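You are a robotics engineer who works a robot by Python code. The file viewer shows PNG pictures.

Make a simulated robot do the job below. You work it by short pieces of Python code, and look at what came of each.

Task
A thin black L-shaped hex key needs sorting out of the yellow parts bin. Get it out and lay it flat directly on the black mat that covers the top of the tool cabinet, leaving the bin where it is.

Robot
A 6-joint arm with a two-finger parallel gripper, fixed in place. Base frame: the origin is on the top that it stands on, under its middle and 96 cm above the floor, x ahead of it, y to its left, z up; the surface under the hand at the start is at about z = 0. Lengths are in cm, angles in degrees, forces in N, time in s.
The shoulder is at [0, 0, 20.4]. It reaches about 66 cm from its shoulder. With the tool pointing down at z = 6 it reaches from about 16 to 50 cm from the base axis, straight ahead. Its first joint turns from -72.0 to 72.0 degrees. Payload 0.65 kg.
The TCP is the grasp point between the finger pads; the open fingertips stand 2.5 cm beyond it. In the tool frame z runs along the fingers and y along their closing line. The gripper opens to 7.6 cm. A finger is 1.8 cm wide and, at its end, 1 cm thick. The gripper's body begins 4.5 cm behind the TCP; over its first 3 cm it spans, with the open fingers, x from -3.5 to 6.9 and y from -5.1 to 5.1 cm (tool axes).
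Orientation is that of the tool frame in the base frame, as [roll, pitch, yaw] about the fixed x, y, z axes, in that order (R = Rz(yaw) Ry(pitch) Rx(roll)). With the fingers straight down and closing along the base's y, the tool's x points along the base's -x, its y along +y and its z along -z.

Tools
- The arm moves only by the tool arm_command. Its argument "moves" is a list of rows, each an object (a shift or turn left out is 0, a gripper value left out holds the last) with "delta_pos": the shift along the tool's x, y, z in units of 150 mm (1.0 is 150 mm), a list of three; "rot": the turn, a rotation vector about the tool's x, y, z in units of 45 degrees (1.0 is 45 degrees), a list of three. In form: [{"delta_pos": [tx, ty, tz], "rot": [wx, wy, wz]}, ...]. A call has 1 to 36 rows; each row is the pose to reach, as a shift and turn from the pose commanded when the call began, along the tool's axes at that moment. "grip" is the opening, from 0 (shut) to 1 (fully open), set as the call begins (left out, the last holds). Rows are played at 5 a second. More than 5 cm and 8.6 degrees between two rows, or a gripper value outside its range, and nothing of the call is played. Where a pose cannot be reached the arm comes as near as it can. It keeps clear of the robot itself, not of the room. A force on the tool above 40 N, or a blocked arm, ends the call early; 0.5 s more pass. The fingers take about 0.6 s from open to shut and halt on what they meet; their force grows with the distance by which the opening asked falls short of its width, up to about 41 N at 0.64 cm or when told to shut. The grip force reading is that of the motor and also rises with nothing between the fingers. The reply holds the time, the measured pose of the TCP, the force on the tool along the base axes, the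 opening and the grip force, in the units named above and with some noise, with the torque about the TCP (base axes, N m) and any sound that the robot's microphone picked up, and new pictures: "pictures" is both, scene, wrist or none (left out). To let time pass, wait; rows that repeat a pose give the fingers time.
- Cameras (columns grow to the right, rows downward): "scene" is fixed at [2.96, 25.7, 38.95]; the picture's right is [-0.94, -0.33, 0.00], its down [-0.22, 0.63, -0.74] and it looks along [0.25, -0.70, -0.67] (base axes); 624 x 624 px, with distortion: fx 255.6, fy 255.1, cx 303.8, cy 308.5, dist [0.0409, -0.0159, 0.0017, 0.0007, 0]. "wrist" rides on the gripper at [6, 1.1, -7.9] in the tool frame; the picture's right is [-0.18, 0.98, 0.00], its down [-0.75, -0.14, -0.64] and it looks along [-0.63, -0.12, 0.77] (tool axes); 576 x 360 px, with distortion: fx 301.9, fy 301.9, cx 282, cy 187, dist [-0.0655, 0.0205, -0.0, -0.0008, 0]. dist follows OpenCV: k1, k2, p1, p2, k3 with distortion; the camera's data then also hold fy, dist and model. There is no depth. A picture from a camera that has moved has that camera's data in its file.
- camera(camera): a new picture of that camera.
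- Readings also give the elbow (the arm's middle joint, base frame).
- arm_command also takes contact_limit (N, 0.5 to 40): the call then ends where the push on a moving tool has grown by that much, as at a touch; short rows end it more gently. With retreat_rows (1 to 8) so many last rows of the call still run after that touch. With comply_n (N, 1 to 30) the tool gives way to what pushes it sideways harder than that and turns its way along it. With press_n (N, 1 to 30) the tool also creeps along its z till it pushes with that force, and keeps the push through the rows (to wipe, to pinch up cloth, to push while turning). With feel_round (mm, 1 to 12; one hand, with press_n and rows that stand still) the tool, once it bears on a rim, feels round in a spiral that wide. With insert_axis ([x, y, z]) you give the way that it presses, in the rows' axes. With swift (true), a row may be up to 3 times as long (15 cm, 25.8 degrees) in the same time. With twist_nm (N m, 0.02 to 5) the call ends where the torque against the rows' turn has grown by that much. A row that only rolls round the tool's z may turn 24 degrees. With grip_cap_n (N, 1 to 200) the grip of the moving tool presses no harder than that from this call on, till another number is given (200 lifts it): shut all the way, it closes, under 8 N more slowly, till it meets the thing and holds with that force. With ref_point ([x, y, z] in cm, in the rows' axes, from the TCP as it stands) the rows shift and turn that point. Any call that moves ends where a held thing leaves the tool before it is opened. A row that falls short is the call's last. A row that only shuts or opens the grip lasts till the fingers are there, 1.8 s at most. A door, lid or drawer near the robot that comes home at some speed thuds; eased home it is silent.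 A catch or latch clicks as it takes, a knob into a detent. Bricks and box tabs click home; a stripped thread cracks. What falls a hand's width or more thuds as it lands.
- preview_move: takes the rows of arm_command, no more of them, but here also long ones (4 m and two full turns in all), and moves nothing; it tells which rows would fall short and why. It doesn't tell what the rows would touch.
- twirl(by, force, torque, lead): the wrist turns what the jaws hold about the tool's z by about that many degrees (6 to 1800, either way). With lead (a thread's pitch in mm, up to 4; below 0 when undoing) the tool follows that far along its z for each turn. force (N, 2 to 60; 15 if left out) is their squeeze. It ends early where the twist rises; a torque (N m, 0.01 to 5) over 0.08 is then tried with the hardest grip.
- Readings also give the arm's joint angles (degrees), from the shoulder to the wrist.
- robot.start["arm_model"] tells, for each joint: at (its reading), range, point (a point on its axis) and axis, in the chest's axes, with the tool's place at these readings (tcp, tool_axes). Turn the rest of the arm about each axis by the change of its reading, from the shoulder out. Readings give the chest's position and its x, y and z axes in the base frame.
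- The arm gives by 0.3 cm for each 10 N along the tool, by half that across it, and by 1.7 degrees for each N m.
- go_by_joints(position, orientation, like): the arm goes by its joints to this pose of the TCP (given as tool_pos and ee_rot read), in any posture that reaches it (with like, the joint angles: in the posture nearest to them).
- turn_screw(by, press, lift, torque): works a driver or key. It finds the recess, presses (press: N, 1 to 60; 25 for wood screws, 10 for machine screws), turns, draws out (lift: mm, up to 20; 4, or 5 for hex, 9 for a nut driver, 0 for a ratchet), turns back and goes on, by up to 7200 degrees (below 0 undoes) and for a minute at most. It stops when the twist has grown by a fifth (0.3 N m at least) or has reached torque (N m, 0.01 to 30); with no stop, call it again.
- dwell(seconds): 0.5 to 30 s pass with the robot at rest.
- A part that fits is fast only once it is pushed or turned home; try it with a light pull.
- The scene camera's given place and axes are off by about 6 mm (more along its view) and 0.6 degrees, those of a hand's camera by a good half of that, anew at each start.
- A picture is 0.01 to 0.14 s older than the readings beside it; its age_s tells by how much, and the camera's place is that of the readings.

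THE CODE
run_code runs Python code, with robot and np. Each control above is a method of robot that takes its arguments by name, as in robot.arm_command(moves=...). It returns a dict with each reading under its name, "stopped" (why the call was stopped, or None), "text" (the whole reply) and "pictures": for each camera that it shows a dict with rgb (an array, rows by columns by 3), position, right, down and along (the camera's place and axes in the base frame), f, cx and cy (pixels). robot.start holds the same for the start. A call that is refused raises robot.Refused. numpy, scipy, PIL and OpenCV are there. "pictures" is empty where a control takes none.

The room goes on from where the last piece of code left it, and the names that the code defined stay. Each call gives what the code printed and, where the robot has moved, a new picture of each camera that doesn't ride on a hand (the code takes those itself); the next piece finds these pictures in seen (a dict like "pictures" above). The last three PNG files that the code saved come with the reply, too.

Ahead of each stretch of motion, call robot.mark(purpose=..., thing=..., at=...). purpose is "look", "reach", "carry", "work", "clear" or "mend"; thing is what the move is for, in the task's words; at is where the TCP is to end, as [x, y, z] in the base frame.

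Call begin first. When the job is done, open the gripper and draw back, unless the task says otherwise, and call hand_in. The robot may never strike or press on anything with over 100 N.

Request:
begin()

```text
The code runs in /workdir/runs/start0.
clock: 0.0
tool_pos: [21.92, -6.96, 19.35]
ee_rot: [-179.8, 0.1, 179.9]
ft_force: [0.3, -0.3, -0.9]
ft_torque: [-0.01, -0.01, -0.01]
gripper_width: 7.6
grasp_force: 0.0
joint angles: [17.3, -20.0, 0.0, 99.2, -0.2, 89.9, -17.2]
elbow: [-6.59, 2.18, 39.1]
chest position: [0.04, -0.1, 20.31]
chest axes: [[1.0, -0.0004, 0.0], [0.0004, 1.0, 0.0], [0.0, 0.0, 1.0]]
at 0 s; pictures: scene
```

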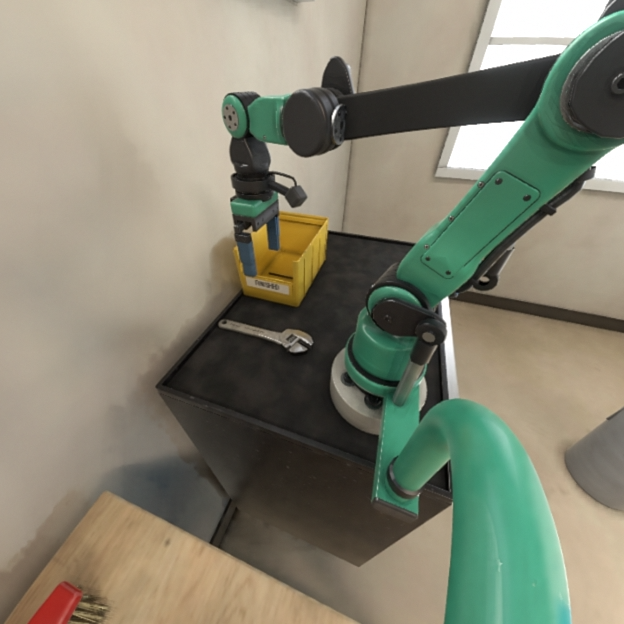

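```python
import numpy as np, cv2
from PIL import Image
print(robot.start.keys())
print(robot.start['arm_model'])
print(robot.start['text'])
s=robot.camera(camera='scene'); w=robot.camera(camera='wrist')
print(s.keys())
S=s['pictures']['scene']; W=w['pictures']['wrist']
for P in (S,W):
    print({k:v for k,v in P.items() if k!='rgb'})
Image.fromarray(W['rgb']).resize((1152,720),Image.LANCZOS).save('w0.png')
Image.fromarray(S['rgb'][170:400,190:420]).resize((1150,1150),Image.LANCZOS).save('s0.png')
```

```text
dict_keys(['stopped', 'text', 'clock', 'tool_pos', 'ee_rot', 'ft_force', 'ft_torque', 'gripper_width', 'grasp_force', 'joint angles', 'elbow', 'chest position', 'chest axes', 'pictures', 'arm_model'])
{'at': [17.27, -20.02, 0.0, 99.17, -0.17, 89.91, -17.19], 'range': [[-69.0, 69.0], [-52.0, 84.0], [0.0, 0.0], [28.0, 167.0], [-164.0, 164.0], [-115.0, 115.0], [-172.0, 172.0]], 'point': [[0.0, 0.0, -10.4], [0.0, 0.0, 0.0], [-1.96, 0.61, 5.64], [-6.54, 2.03, 18.79], [12.32, -3.83, 15.61], [21.86, -6.8, 15.61], [21.87, -6.82, 9.71]], 'axis': [[0.0, 0.0, -1.0], [0.0, 0.0, 0.0], [0.0, 0.0, 0.0], [0.0, 0.0, 0.0], [0.9549, -0.2969, 0.0], [0.2969, 0.9549, -0.003], [0.0006, -0.0033, -1.0]], 'slides': [False, False, False, False, False, False, False], 'tcp': [21.87, -6.85, -0.99], 'tool_axes': [[-1.0, 0.0014, -0.0006], [0.0014, 1.0, -0.0033], [0.0006, -0.0033, -1.0]]}
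clock: 0.0
tool_pos: [21.92, -6.96, 19.35]
ee_rot: [-179.8, 0.1, 179.9]
ft_force: [0.3, -0.3, -0.9]
ft_torque: [-0.01, -0.01, -0.01]
gripper_width: 7.6
grasp_force: 0.0
joint angles: [17.3, -20.0, 0.0, 99.2, -0.2, 89.9, -17.2]
elbow: [-6.59, 2.18, 39.1]
chest position: [0.04, -0.1, 20.31]
chest axes: [[1.0, -0.0004, 0.0], [0.0004, 1.0, 0.0], [0.0, 0.0, 1.0]]
dict_keys(['stopped', 'text', 'taken', 'pictures'])
{'position': array([ 2.96, 25.7 , 38.95]), 'right': array([-0.9426, -0.334 ,  0.    ]), 'down': array([-0.2232,  0.6298, -0.744 ]), 'along': array([ 0.2485, -0.7013, -0.6682]), 'f': 255.6, 'cx': 303.8, 'cy': 308.5, 'fy': 255.1, 'dist': array([ 0.0409, -0.0159,  0.0017,  0.0007,  0.    ]), 'model': 'radial', 'age_s': 0.018}
{'position': array([15.95, -5.7 , 27.3 ]), 'right': array([ 0.1861,  0.9826, -0.0039]), 'down': array([ 0.7515, -0.1398,  0.6448]), 'along': array([ 0.6329, -0.1229, -0.7643]), 'f': 301.9, 'cx': 282.0, 'cy': 187.0, 'fy': 301.9, 'dist': array([-0.0655,  0.0205, -0.    , -0.0008,  0.    ]), 'model': 'radial', 'age_s': 0.016}
at 0 s; pictures: w0.png, s0.png
```

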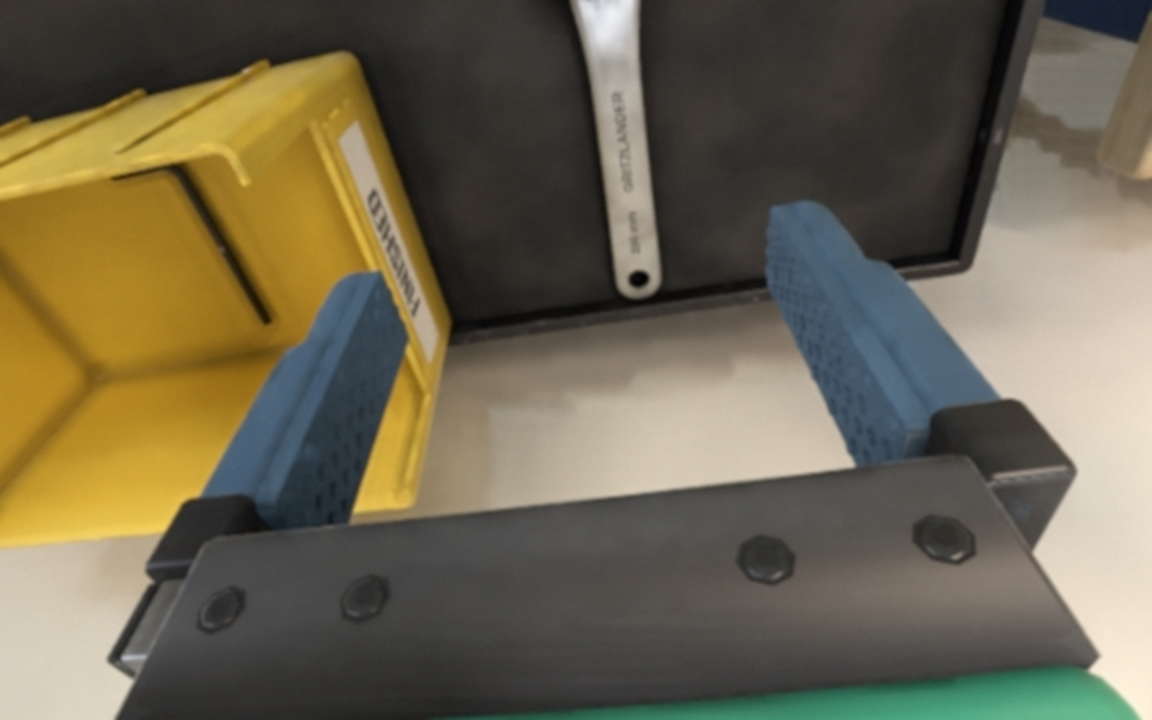

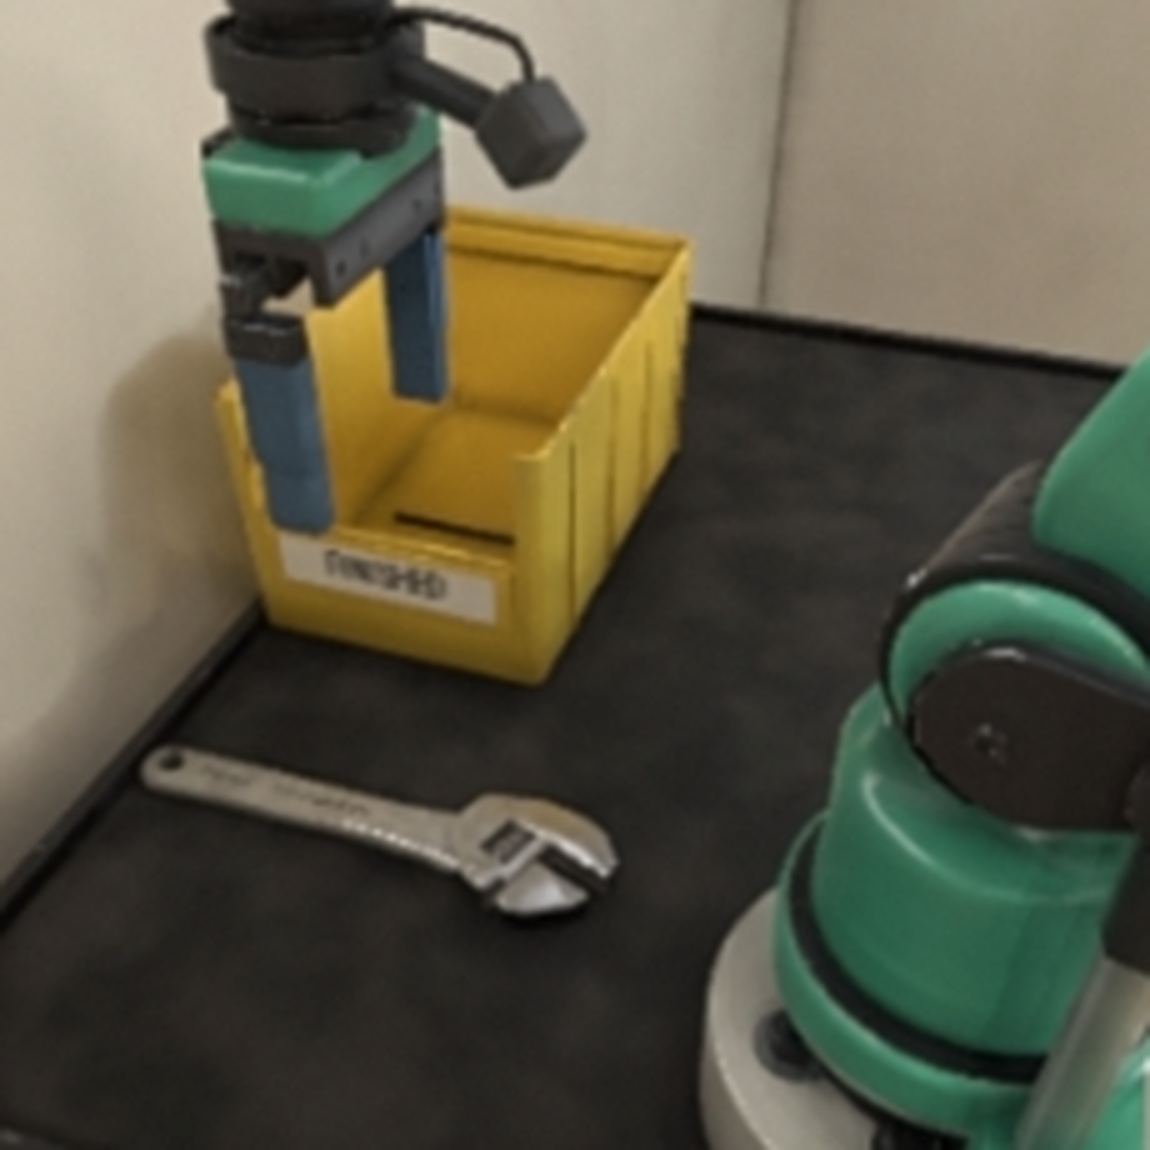

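```python
def ray(P,u,v):
    K=np.array([[P['f'],0,P['cx']],[0,P.get('fy',P['f']),P['cy']],[0,0,1]])
    p=cv2.undistortPoints(np.array([[[u,v]]],float),K,np.array(P['dist'],float))[0,0]
    d=p[0]*np.array(P['right'])+p[1]*np.array(P['down'])+np.array(P['along'])
    return np.array(P['position'],float),d/np.linalg.norm(d)
def onz(P,u,v,z=0):
    o,d=ray(P,u,v); return o+d*(z-o[2])/d[2]
def proj(P,X):
    X=np.atleast_2d(np.array(X,float))-np.array(P['position'])
    c=np.stack([X@P['right'],X@P['down'],X@P['along']],1)
    K=np.array([[P['f'],0,P['cx']],[0,P.get('fy',P['f']),P['cy']],[0,0,1]])
    return cv2.projectPoints(c,np.zeros(3),np.zeros(3),K,np.array(P['dist'],float))[0][:,0]
def tri(*obs):
    A=np.zeros((3,3));b=np.zeros(3);rs=[]
    for P,u,v in obs:
        o,d=ray(P,u,v);M=np.eye(3)-np.outer(d,d);A+=M;b+=M@o;rs.append((o,M))
    X=np.linalg.solve(A,b)
    return X,[round(float(np.linalg.norm(M@(X-o))),2) for o,M in rs]
def crop(P,x0,y0,x1,y1,k,name,pts=None,gam=1):
    im=P['rgb'][y0:y1,x0:x1].astype(float)/255
    im=(im**gam*255).astype(np.uint8)
    im=cv2.resize(im,None,fx=k,fy=k,interpolation=cv2.INTER_CUBIC)
    im=np.ascontiguousarray(im)
    for x in range((x0//10+1)*10,x1,10):
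        X=int((x-x0+.5)*k);cv2.line(im,(X,0),(X,8),(255,0,0),1)
        if x%20==0: cv2.putText(im,str(x),(X-12,22),0,0.4,(255,0,0),1)
    for y in range((y0//10+1)*10,y1,10):
        Y=int((y-y0+.5)*k);cv2.line(im,(0,Y),(8,Y),(255,0,0),1)
        if y%20==0: cv2.putText(im,str(y),(10,Y+4),0,0.4,(255,0,0),1)
    if pts is not None:
        for u,v in pts: cv2.circle(im,(int((u-x0+.5)*k),int((v-y0+.5)*k)),3,(255,0,255),-1)
    Image.fromarray(im).save(name)
np.set_printoptions(precision=2,suppress=True)
crop(W,0,10,240,290,4,'w1.png')
crop(S,225,200,340,315,9,'s1.png')
```

```text
at 0 s; pictures: w1.png, s1.png
```

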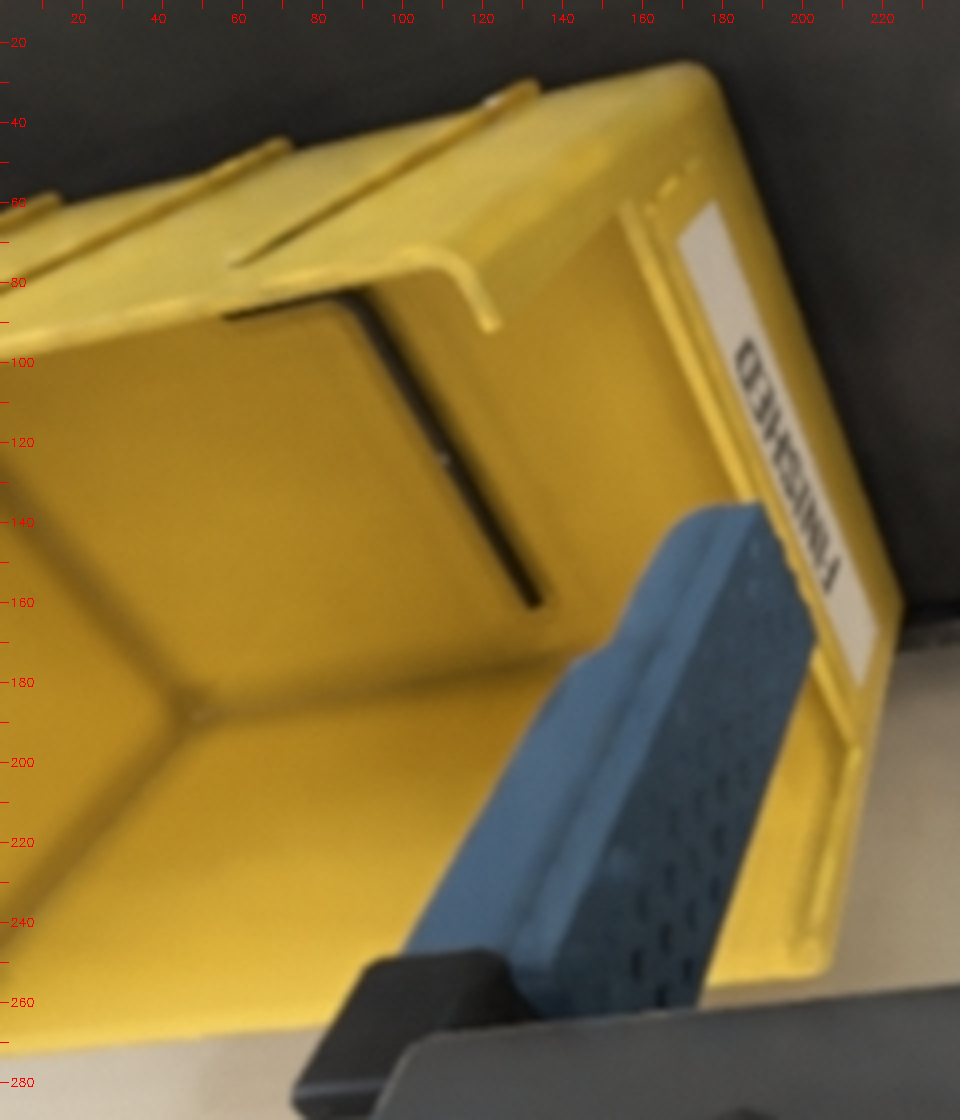

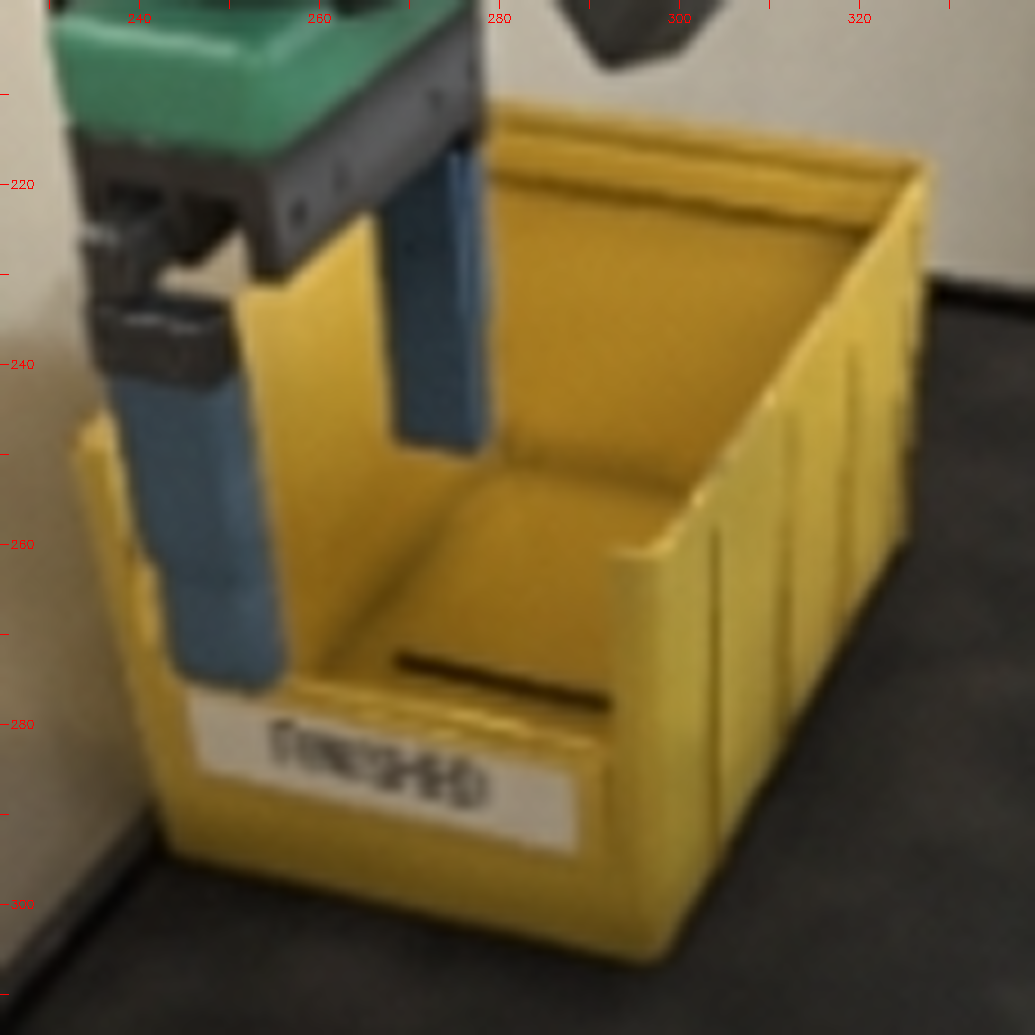

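```python
pairs={'keytip':((268.5,273),(133.5,160.5)),
'label tr':((288.5,285.3),(169,70)),'label br':((288.5,294),(178.5,60)),'label bl':((246.8,285),(219,167)),
'post near top inner':((292.7,260.7),(122,92)),
'floor back far':((280.5,250.5),(48,187)),
'front bottom near':((297.5,306.5),(175,26)),
'front bottom far':((243.5,294),(225.5,160)),
'post far top':((233.3,249),(205,252)),
'lip near':((291.5,282),(156,61)),
'wrench hole':((224.2,322),(319.3,139)),
}
for k,(a,b) in pairs.items():
    print(k,*tri((S,*a),(W,*b)), 'z0:',onz(S,*a),onz(W,*b))
print('key on z=.5',[onz(W,*p,0.5) for p in [(133.5,160.5),(110,124),(88,86),(56,88.5)]])
print([onz(S,*p,0.5) for p in [(268.5,273),(292,277.7)]])
print('back bottom near',onz(S,325.5,259,0))
for z in (11,12,13): print('top', z, onz(S,328,217.5,z), onz(S,297,261,z), onz(S,279,211,z), onz(W,0,97,z), onz(W,108,72,z), onz(W,0,272,z), onz(W,205,252,z))
print('mat', [onz(S,*p,0) for p in [(160,385),(240,295),(330,233),(410,245),(450,497)]])
print('wrench',[onz(S,*p,0.5) for p in [(219,323),(313,342),(295,353),(292,329)]])
```

```text
keytip [ 31.6  -25.85  -0.2 ] [0.2, 0.2] z0: [ 31.21 -25.53   0.  ] [ 31.7  -25.71   0.  ]
label tr [ 21.31 -15.19   5.65] [0.31, 0.31] z0: [ 24.05 -22.2    0.  ] [ 23.08 -17.56   0.  ]
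label br [ 21.39 -15.2    3.2 ] [0.29, 0.29] z0: [ 22.73 -18.93   0.  ] [ 22.42 -16.36   0.  ]
label bl [ 31.83 -15.2    3.25] [0.29, 0.29] z0: [ 34.07 -18.78   0.  ] [ 34.37 -16.51   0.  ]
post near top inner [ 20.29 -15.56  11.78] [0.32, 0.32] z0: [ 27.35 -33.57   0.  ] [ 24.12 -22.88   0.  ]
floor back far [ 33.97 -39.69  -1.16] [0.07, 0.07] z0: [ 33.  -37.8   0. ] [ 33.31 -38.32   0.  ]
front bottom near [ 19.56 -15.89  -0.62] [0.28, 0.28] z0: [ 19.04 -15.35   0.  ] [ 19.74 -15.56   0.  ]
front bottom far [ 33.45 -15.56  -0.19] [0.22, 0.22] z0: [ 33.03 -15.27   0.  ] [ 33.59 -15.49  -0.  ]
post far top [ 33.44 -15.26  12.35] [0.28, 0.28] z0: [ 46.97 -33.76   0.  ] [ 48.7  -23.45   0.  ]
lip near [ 20.47 -15.37   6.58] [0.15, 0.15] z0: [ 23.86 -23.78   0.  ] [ 22.1  -18.38   0.  ]
wrench hole [32.14 -5.09  0.48] [0.32, 0.32] z0: [32.11 -5.39  0.  ] [32.82 -5.03  0.  ]
key on z=.5 [array([ 31.42, -25.34,   0.5 ]), array([ 26.81, -25.5 ,   0.5 ]), array([ 22.78, -25.44,   0.5 ]), array([ 22.37, -28.62,   0.5 ])]
[array([ 30.85, -24.88,   0.5 ]), array([ 24.16, -24.95,   0.5 ])]
back bottom near [ 18.71 -37.61   0.  ]
top 11 [ 19.51 -40.53  11.  ] [ 19.59 -17.02  11.  ] [ 33.79 -40.29  11.  ] [ 19.62 -23.31  11.  ] [ 19.62 -16.14  11.  ] [ 35.17 -37.81  11.  ] [ 35.5 -16.3  11. ]
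top 12 [ 18.92 -38.16  12.  ] [ 18.99 -15.49  12.  ] [ 32.69 -37.93  12.  ] [ 19.4  -22.23  12.  ] [ 19.4 -15.5  12. ] [ 33.99 -35.84  12.  ] [ 34.3  -15.65  12.  ]
top 13 [ 18.33 -35.79  13.  ] [ 18.4  -13.96  13.  ] [ 31.59 -35.57  13.  ] [ 19.17 -21.15  13.  ] [ 19.17 -14.86  13.  ] [ 32.81 -33.87  13.  ] [ 33.11 -15.    13.  ]
mat [array([33.93, 11.22,  0.  ]), array([ 33.63, -14.65,   0.  ]), array([ 21.9 , -54.31,   0.  ]), array([ -3.84, -54.3 ,   0.  ]), array([-11.18,  11.63,   0.  ])]
wrench [array([32.6 , -4.37,  0.5 ]), array([12.27, -5.97,  0.5 ]), array([14.63, -2.27,  0.5 ]), array([17.44, -7.86,  0.5 ])]
at 0 s; pictures: none, as the robot has not moved
```

```python
from scipy.spatial.transform import Rotation as Rot
def Rof(r): return Rot.from_euler('xyz',r['ee_rot'],degrees=True).as_matrix()
R0=Rof(robot.start); p0=np.array(robot.start['tool_pos'])
pts=[[6,1.1,-7.9],[0.9,3.8,2.5],[-0.9,3.8,2.5],[0.9,4.8,2.5],[-0.9,4.8,2.5],[0.9,-3.8,2.5],[-0.9,-3.8,2.5],[8,1.1,-9],[9,1.1,-9],[-3.5,0,-7.5],[-3.5,0,-11]]
uv=proj(S,[p0+R0@np.array(p) for p in pts]);print(uv)
crop(S,205,125,325,290,7,'s1.png',uv,gam=0.7)
print(proj(W,[p0+R0@np.array(p) for p in pts[1:7]]))
crop(W,140,80,460,270,3,'w1.png',proj(W,[p0+R0@np.array(p) for p in pts[1:7]]))
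```

```text
[[290.84 200.06]
 [255.92 271.28]
 [245.56 269.08]
 [252.84 274.77]
 [242.33 272.49]
 [276.16 248.3 ]
 [266.83 246.58]
 [305.51 192.85]
 [313.17 193.78]
 [231.52 192.01]
 [226.34 164.08]]
[[376.99  97.2 ]
 [376.63 139.06]
 [404.63  92.76]
 [401.75 135.25]
 [180.72 130.9 ]
 [196.97 167.07]]
at 0 s; pictures: s1.png, w1.png
```

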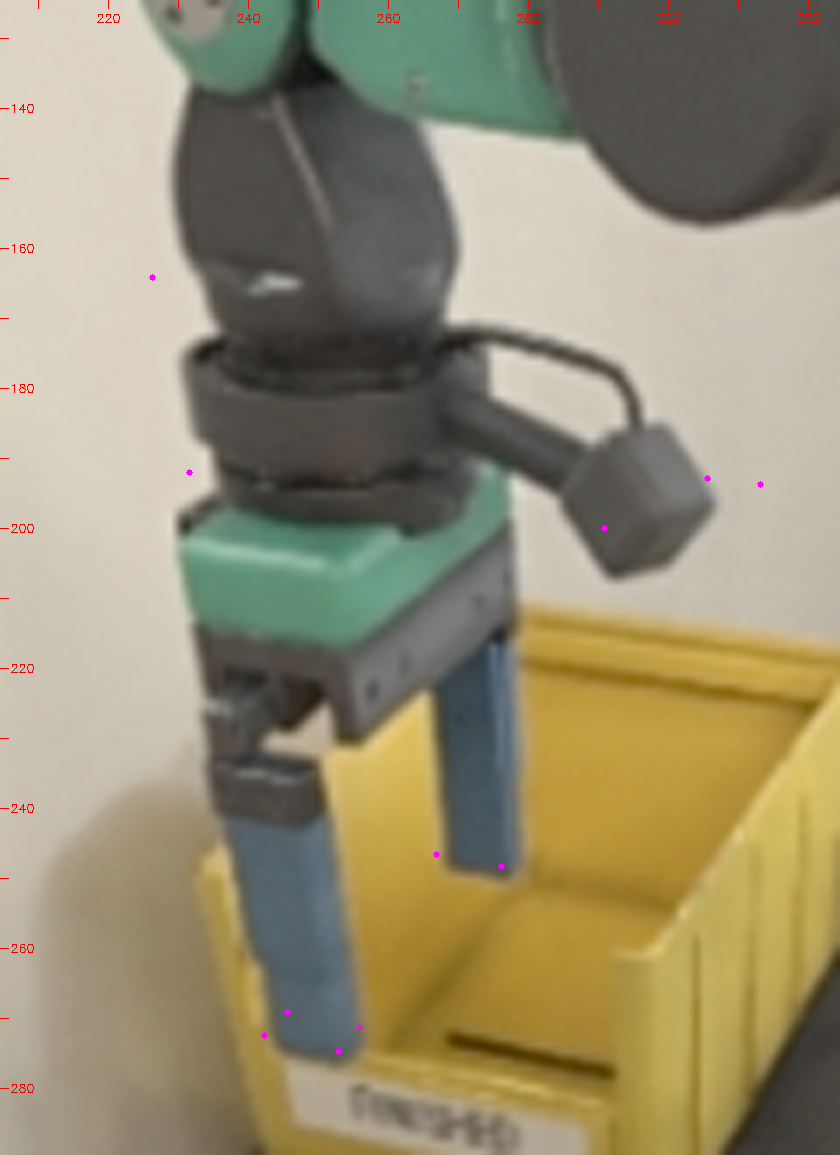

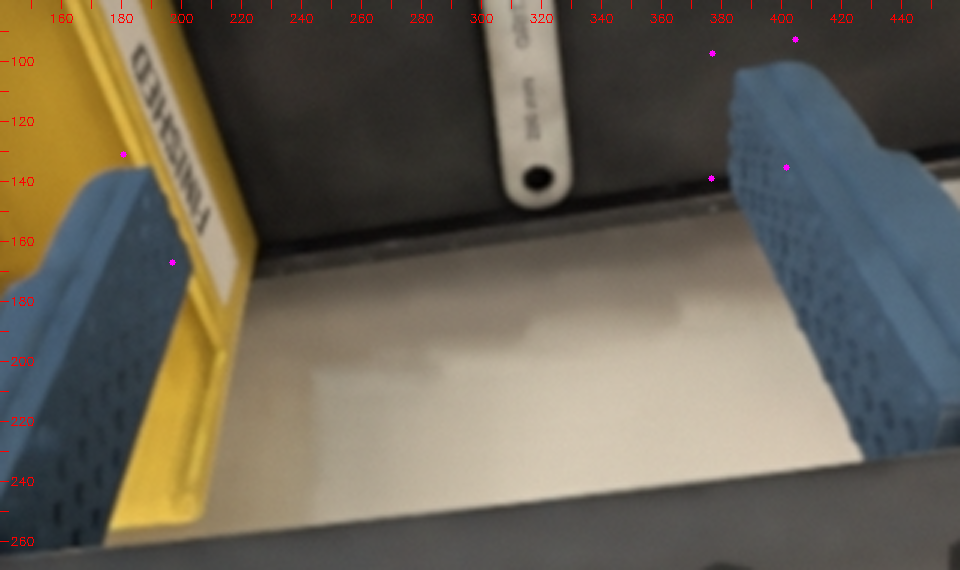

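```python
Rdown=np.diag([-1.,1,-1])
st={'p':p0.copy(),'R':R0.copy()}
def rows_for(P,Rt=None):
    rows=[];n=len(P)
    rv=np.zeros(3) if Rt is None else Rot.from_matrix(st['R'].T@Rt).as_rotvec(degrees=True)
    for i,p in enumerate(P):
        s=(i+1)/n; s=s*s*(3-2*s)
        rows.append({'delta_pos':list(map(float,st['R'].T@(np.array(p)-st['p'])/15)),'rot':list(map(float,rv*s/45))})
    return rows
def line(b,n):
    s=np.arange(1,n+1)/n; s=s*s*(3-2*s)
    return [st['p']+(np.array(b)-st['p'])*k for k in s]
def go(P,Rt=None,**kw):
    r=robot.arm_command(moves=rows_for(P,Rt),**kw)
    if r['stopped']:
        st['p']=np.array(r['tool_pos']); st['R']=Rof(r)
    else:
        st['p']=np.array(P[-1],float)
        if Rt is not None: st['R']=Rt
    print(r['text']); return r
tgt=[28.9,-25.4,16.5]
print(robot.preview_move(moves=rows_for([tgt,[28.9,-25.4,2.7]],Rdown))['text'])
robot.mark(purpose='reach',thing='hex key',at=[28.9,-25.4,2.9])
r=go(line(tgt,9),Rdown,grip=0.4)
W1=robot.camera(camera='wrist')['pictures']['wrist']
crop(W1,0,0,576,360,2,'w1.png')
```

```text
every row is in reach
clock: 2.3
tool_pos: [28.74, -25.3, 16.58]
ee_rot: [179.9, -0.1, 180.0]
ft_force: [0.2, 0.2, -0.2]
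ft_torque: [0.04, -0.02, 0.0]
gripper_width: 3.05
grasp_force: 0.0
joint angles: [41.2, 26.9, 0.0, 104.7, 0.0, 90.1, -41.2]
elbow: [6.55, -5.82, 38.35]
joints allow a turn about the tool's z of: [210.0, -130.0]
chest position: [0.04, -0.1, 20.31]
chest axes: [[1.0, 0.0, 0.0], [0.0, 1.0, 0.0], [0.0, 0.0, 1.0]]
at 2 s; pictures: scene, w1.png
```

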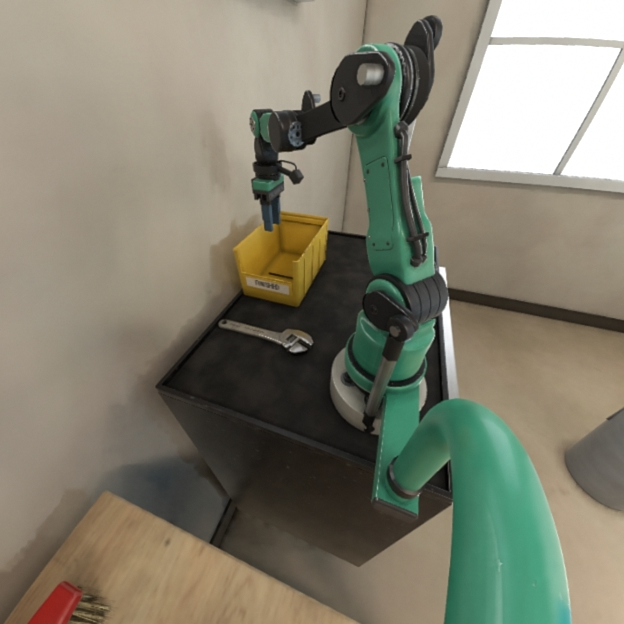

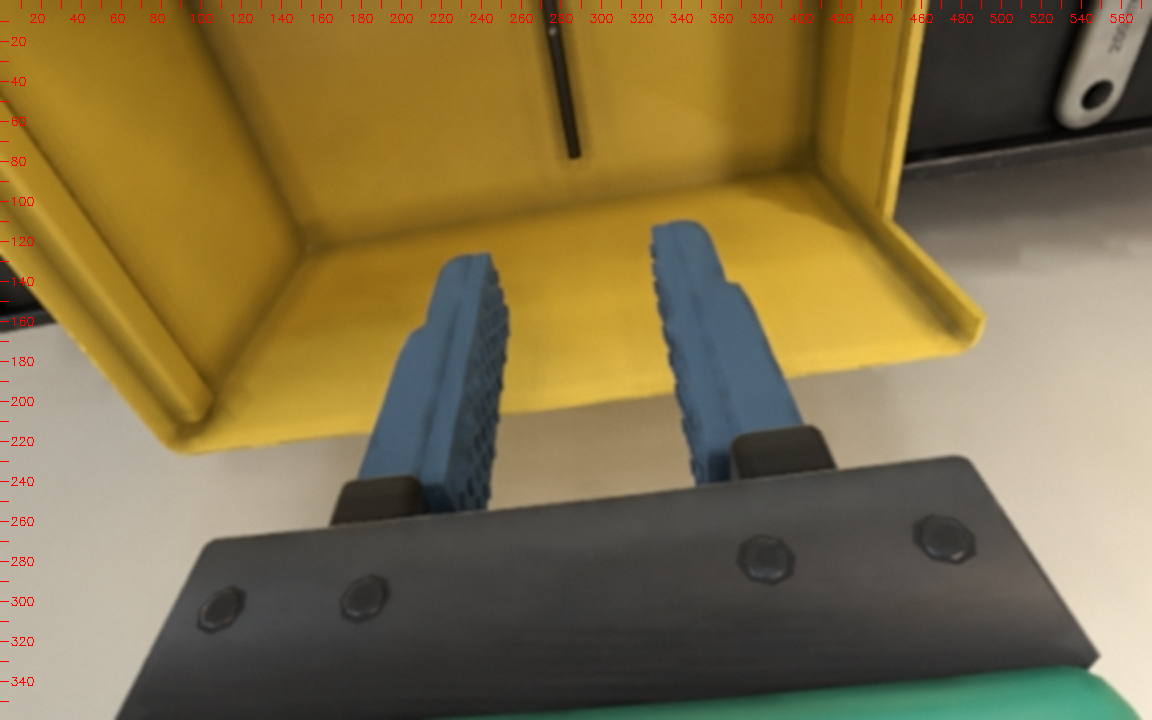

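```python
S1=seen['scene']
print('keytip',tri((W,133.5,160.5),(W1,286.7,77.5)))
print('hole',tri((W,319.3,139),(W1,548.3,47)))
print('floor corner',tri((W,48,187),(W1,154,122)))
print('post far top',tri((W,206,251),(W1,487,172)))
for z in (0.3,0.5): print(onz(W1,286.7,77.5,z),onz(W1,273.5,0,z))
for z in (11.5,12,12.5): print(z,[onz(W1,*p,z) for p in [(92,226),(260,205),(330,196),(480,175)]])
print('floor/wall',[onz(W1,*p,0.25) for p in [(154,122),(280,104),(408,84)]])
R1=Rof(r);p1=np.array(r['tool_pos'])
pts=[[x,y,2.5] for x in(-.9,.9) for y in (-1.525,1.525)]
uv=proj(W1,[p1+R1@np.array(p) for p in pts]);print(uv)
crop(W1,200,0,380,200,5,'w1.png',uv)
crop(S1,225,140,340,315,6,'s1.png',gam=.8)
```

```text
keytip (array([ 31.39, -25.32,   0.53]), [0.01, 0.01])
hole (array([32.46, -5.05,  0.57]), [0.01, 0.01])
floor corner (array([ 32.87, -37.37,   0.79]), [0.06, 0.06])
post far top (array([ 33.85, -15.35,  12.25]), [0.03, 0.03])
[ 31.47 -25.33   0.3 ] [ 25.89 -25.27   0.3 ]
[ 31.4  -25.32   0.5 ] [ 25.86 -25.26   0.5 ]
11.5 [array([ 34.41, -38.66,  11.5 ]), array([ 34.57, -27.63,  11.5 ]), array([ 34.63, -23.53,  11.5 ]), array([ 34.64, -15.17,  11.5 ])]
12 [array([ 33.96, -38.09,  12.  ]), array([ 34.12, -27.49,  12.  ]), array([ 34.17, -23.55,  12.  ]), array([ 34.18, -15.52,  12.  ])]
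12.5 [array([ 33.51, -37.53,  12.5 ]), array([ 33.66, -27.36,  12.5 ]), array([ 33.72, -23.58,  12.5 ]), array([ 33.73, -15.87,  12.5 ])]
floor/wall [array([ 33.15, -37.66,   0.25]), array([ 33.63, -26.3 ,   0.25]), array([ 33.77, -15.59,   0.25])]
[[248.11 159.79]
 [321.52 148.33]
 [236.04 121.32]
 [316.39 107.49]]
at 2 s; pictures: w1.png, s1.png
```

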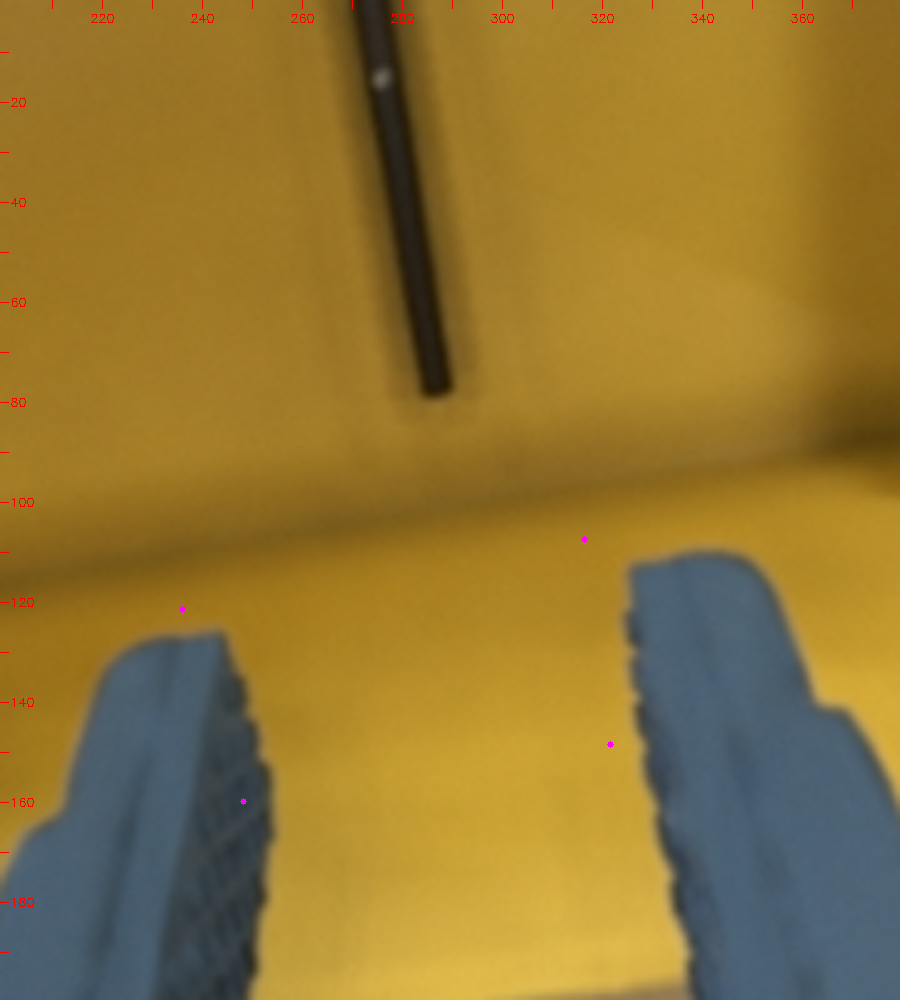

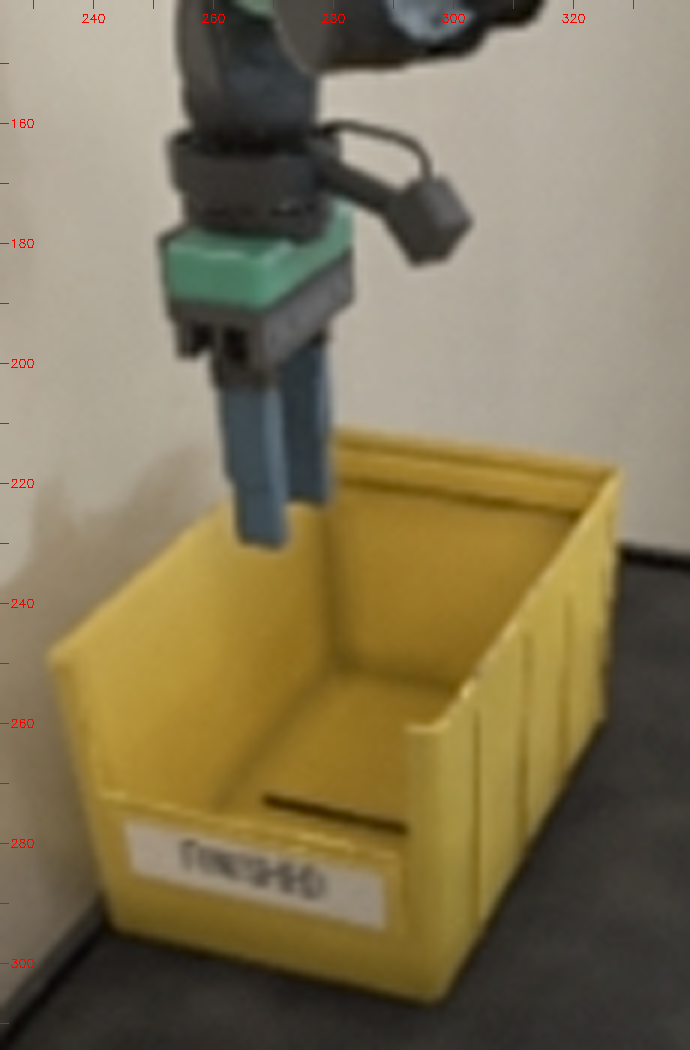

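```python
r=go(line([28.9,-25.6,5.6],7),Rdown)
W2=robot.camera(camera='wrist')['pictures']['wrist']
R2=Rof(r);p2=np.array(r['tool_pos'])
crop(W2,0,0,576,360,2,'w1.png')
crop(W2,200,0,380,200,5,'w2.png')
S2=robot.camera(camera='scene')['pictures']['scene']
crop(S2,225,180,340,315,7,'s1.png',gam=.8)
```

```text
clock: 4.2
tool_pos: [28.84, -25.52, 5.65]
ee_rot: [-180.0, 0.0, 180.0]
ft_force: [0.4, 0.3, 0.7]
ft_torque: [-0.01, 0.01, 0.01]
gripper_width: 3.05
grasp_force: 0.0
joint angles: [41.5, 41.9, 0.0, 130.8, 0.0, 90.1, -41.4]
elbow: [9.97, -8.63, 35.25]
joints allow a turn about the tool's z of: [210.0, -130.0]
chest position: [0.04, -0.1, 20.31]
chest axes: [[1.0, 0.0, 0.0], [0.0, 1.0, 0.0], [0.0, 0.0, 1.0]]
at 4 s; pictures: scene, w1.png, w2.png, s1.png
```

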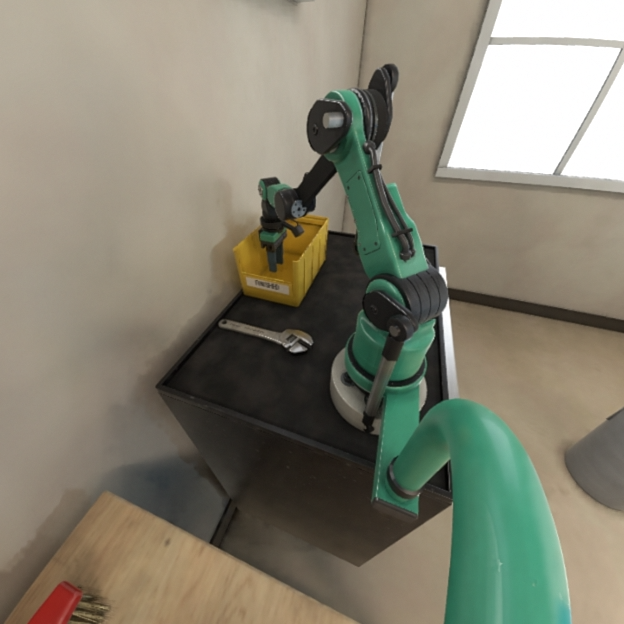

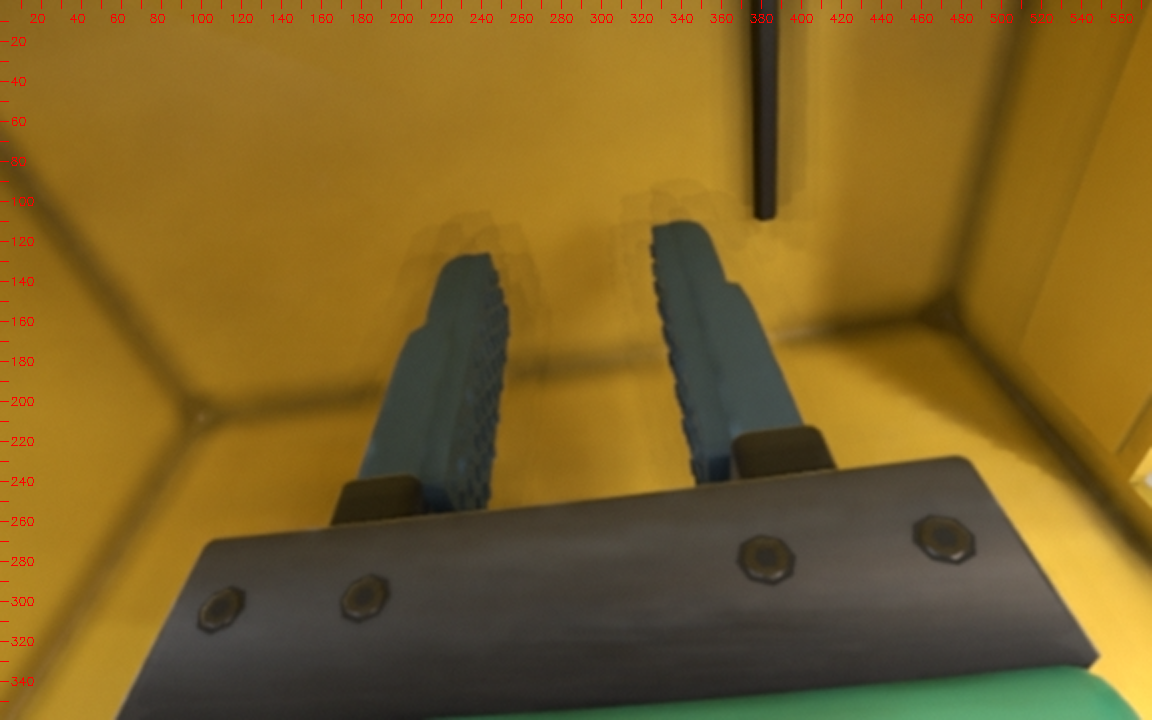

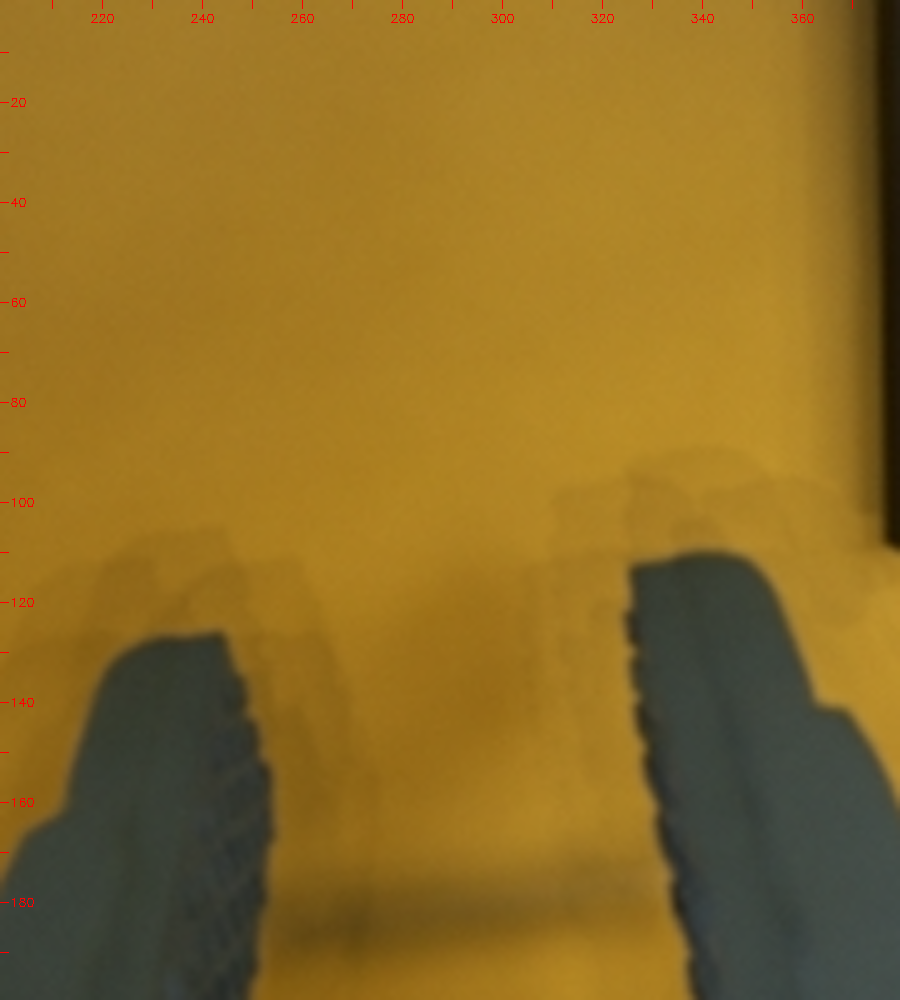

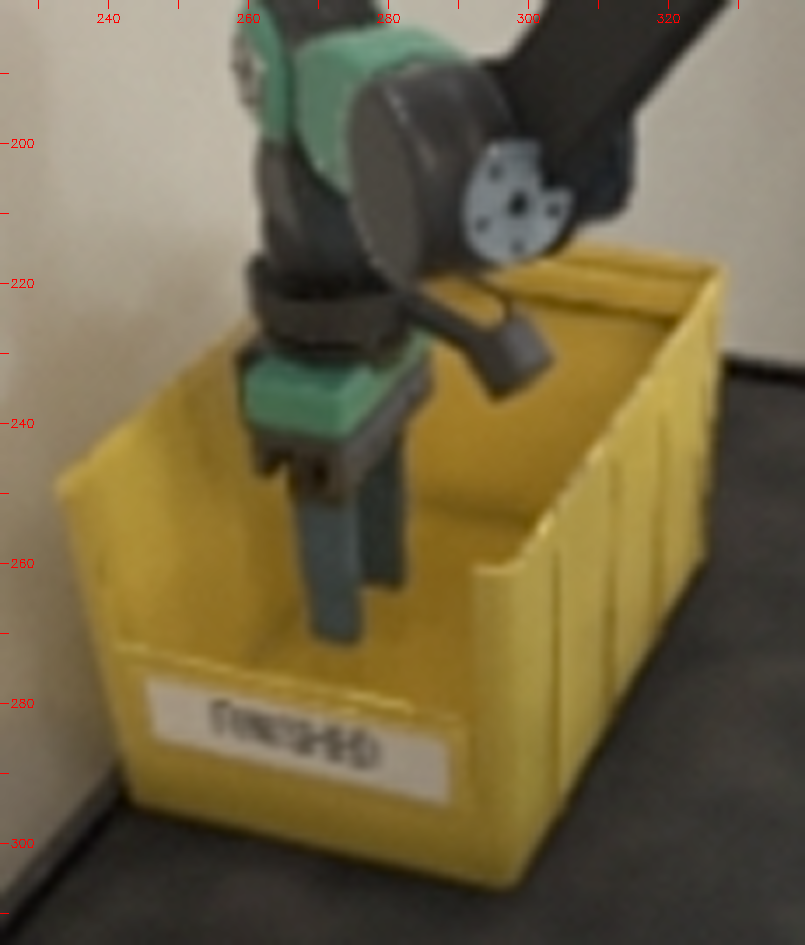

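```python
W3=robot.camera(camera='wrist')['pictures']['wrist']
def centre(P,v,u0,u1):
    g=P['rgb'][v,u0:u1,0].astype(float); th=(g.min()+np.median(g))/2
    i=np.where(g<th)[0]; return u0+i.mean(),len(i)
for P in (W2,W3):
    print('--')
    for v in (2,30,60,90,104):
        u,n=centre(P,v,360,405); print(v,u,n,onz(P,u,v,0.5))
    print('tip',onz(P,382,108,0.5))
print('corners',tri((W1,154,122),(W2,100,208)),tri((W1,408,84),(W2,472,156)), onz(W2,100,208,.3),onz(W2,472,156,.3),onz(W2,508,10,.3))
crop(W3,300,0,576,260,4,'w1.png',gam=.8)
d=np.abs(S2['rgb'].astype(int)-S1['rgb'].astype(int)).max(2)
Image.fromarray(np.clip(d[180:315,225:340]*4,0,255).astype(np.uint8)).resize((805,945)).save('d.png')
```

```text
--
2 381.0 15 [ 25.27 -20.82   0.5 ]
30 381.5 14 [ 26.27 -20.8    0.5 ]
60 382.0 13 [ 27.46 -20.77   0.5 ]
90 381.5 12 [ 28.79 -20.78   0.5 ]
104 381.5 12 [ 29.47 -20.77   0.5 ]
tip [ 29.68 -20.74   0.5 ]
--
2 381.0 15 [ 25.27 -20.82   0.5 ]
30 381.5 14 [ 26.27 -20.8    0.5 ]
60 382.0 13 [ 27.46 -20.77   0.5 ]
90 381.5 12 [ 28.79 -20.78   0.5 ]
104 381.5 12 [ 29.47 -20.77   0.5 ]
tip [ 29.68 -20.74   0.5 ]
corners (array([ 33.2 , -37.61,   0.27]), [0.07, 0.07]) (array([ 34.1 , -15.31,  -0.5 ]), [0.02, 0.02]) [ 33.23 -37.53   0.3 ] [ 33.44 -15.81   0.3 ] [ 26.41 -15.79   0.3 ]
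at 4 s; pictures: w1.png, d.png
```

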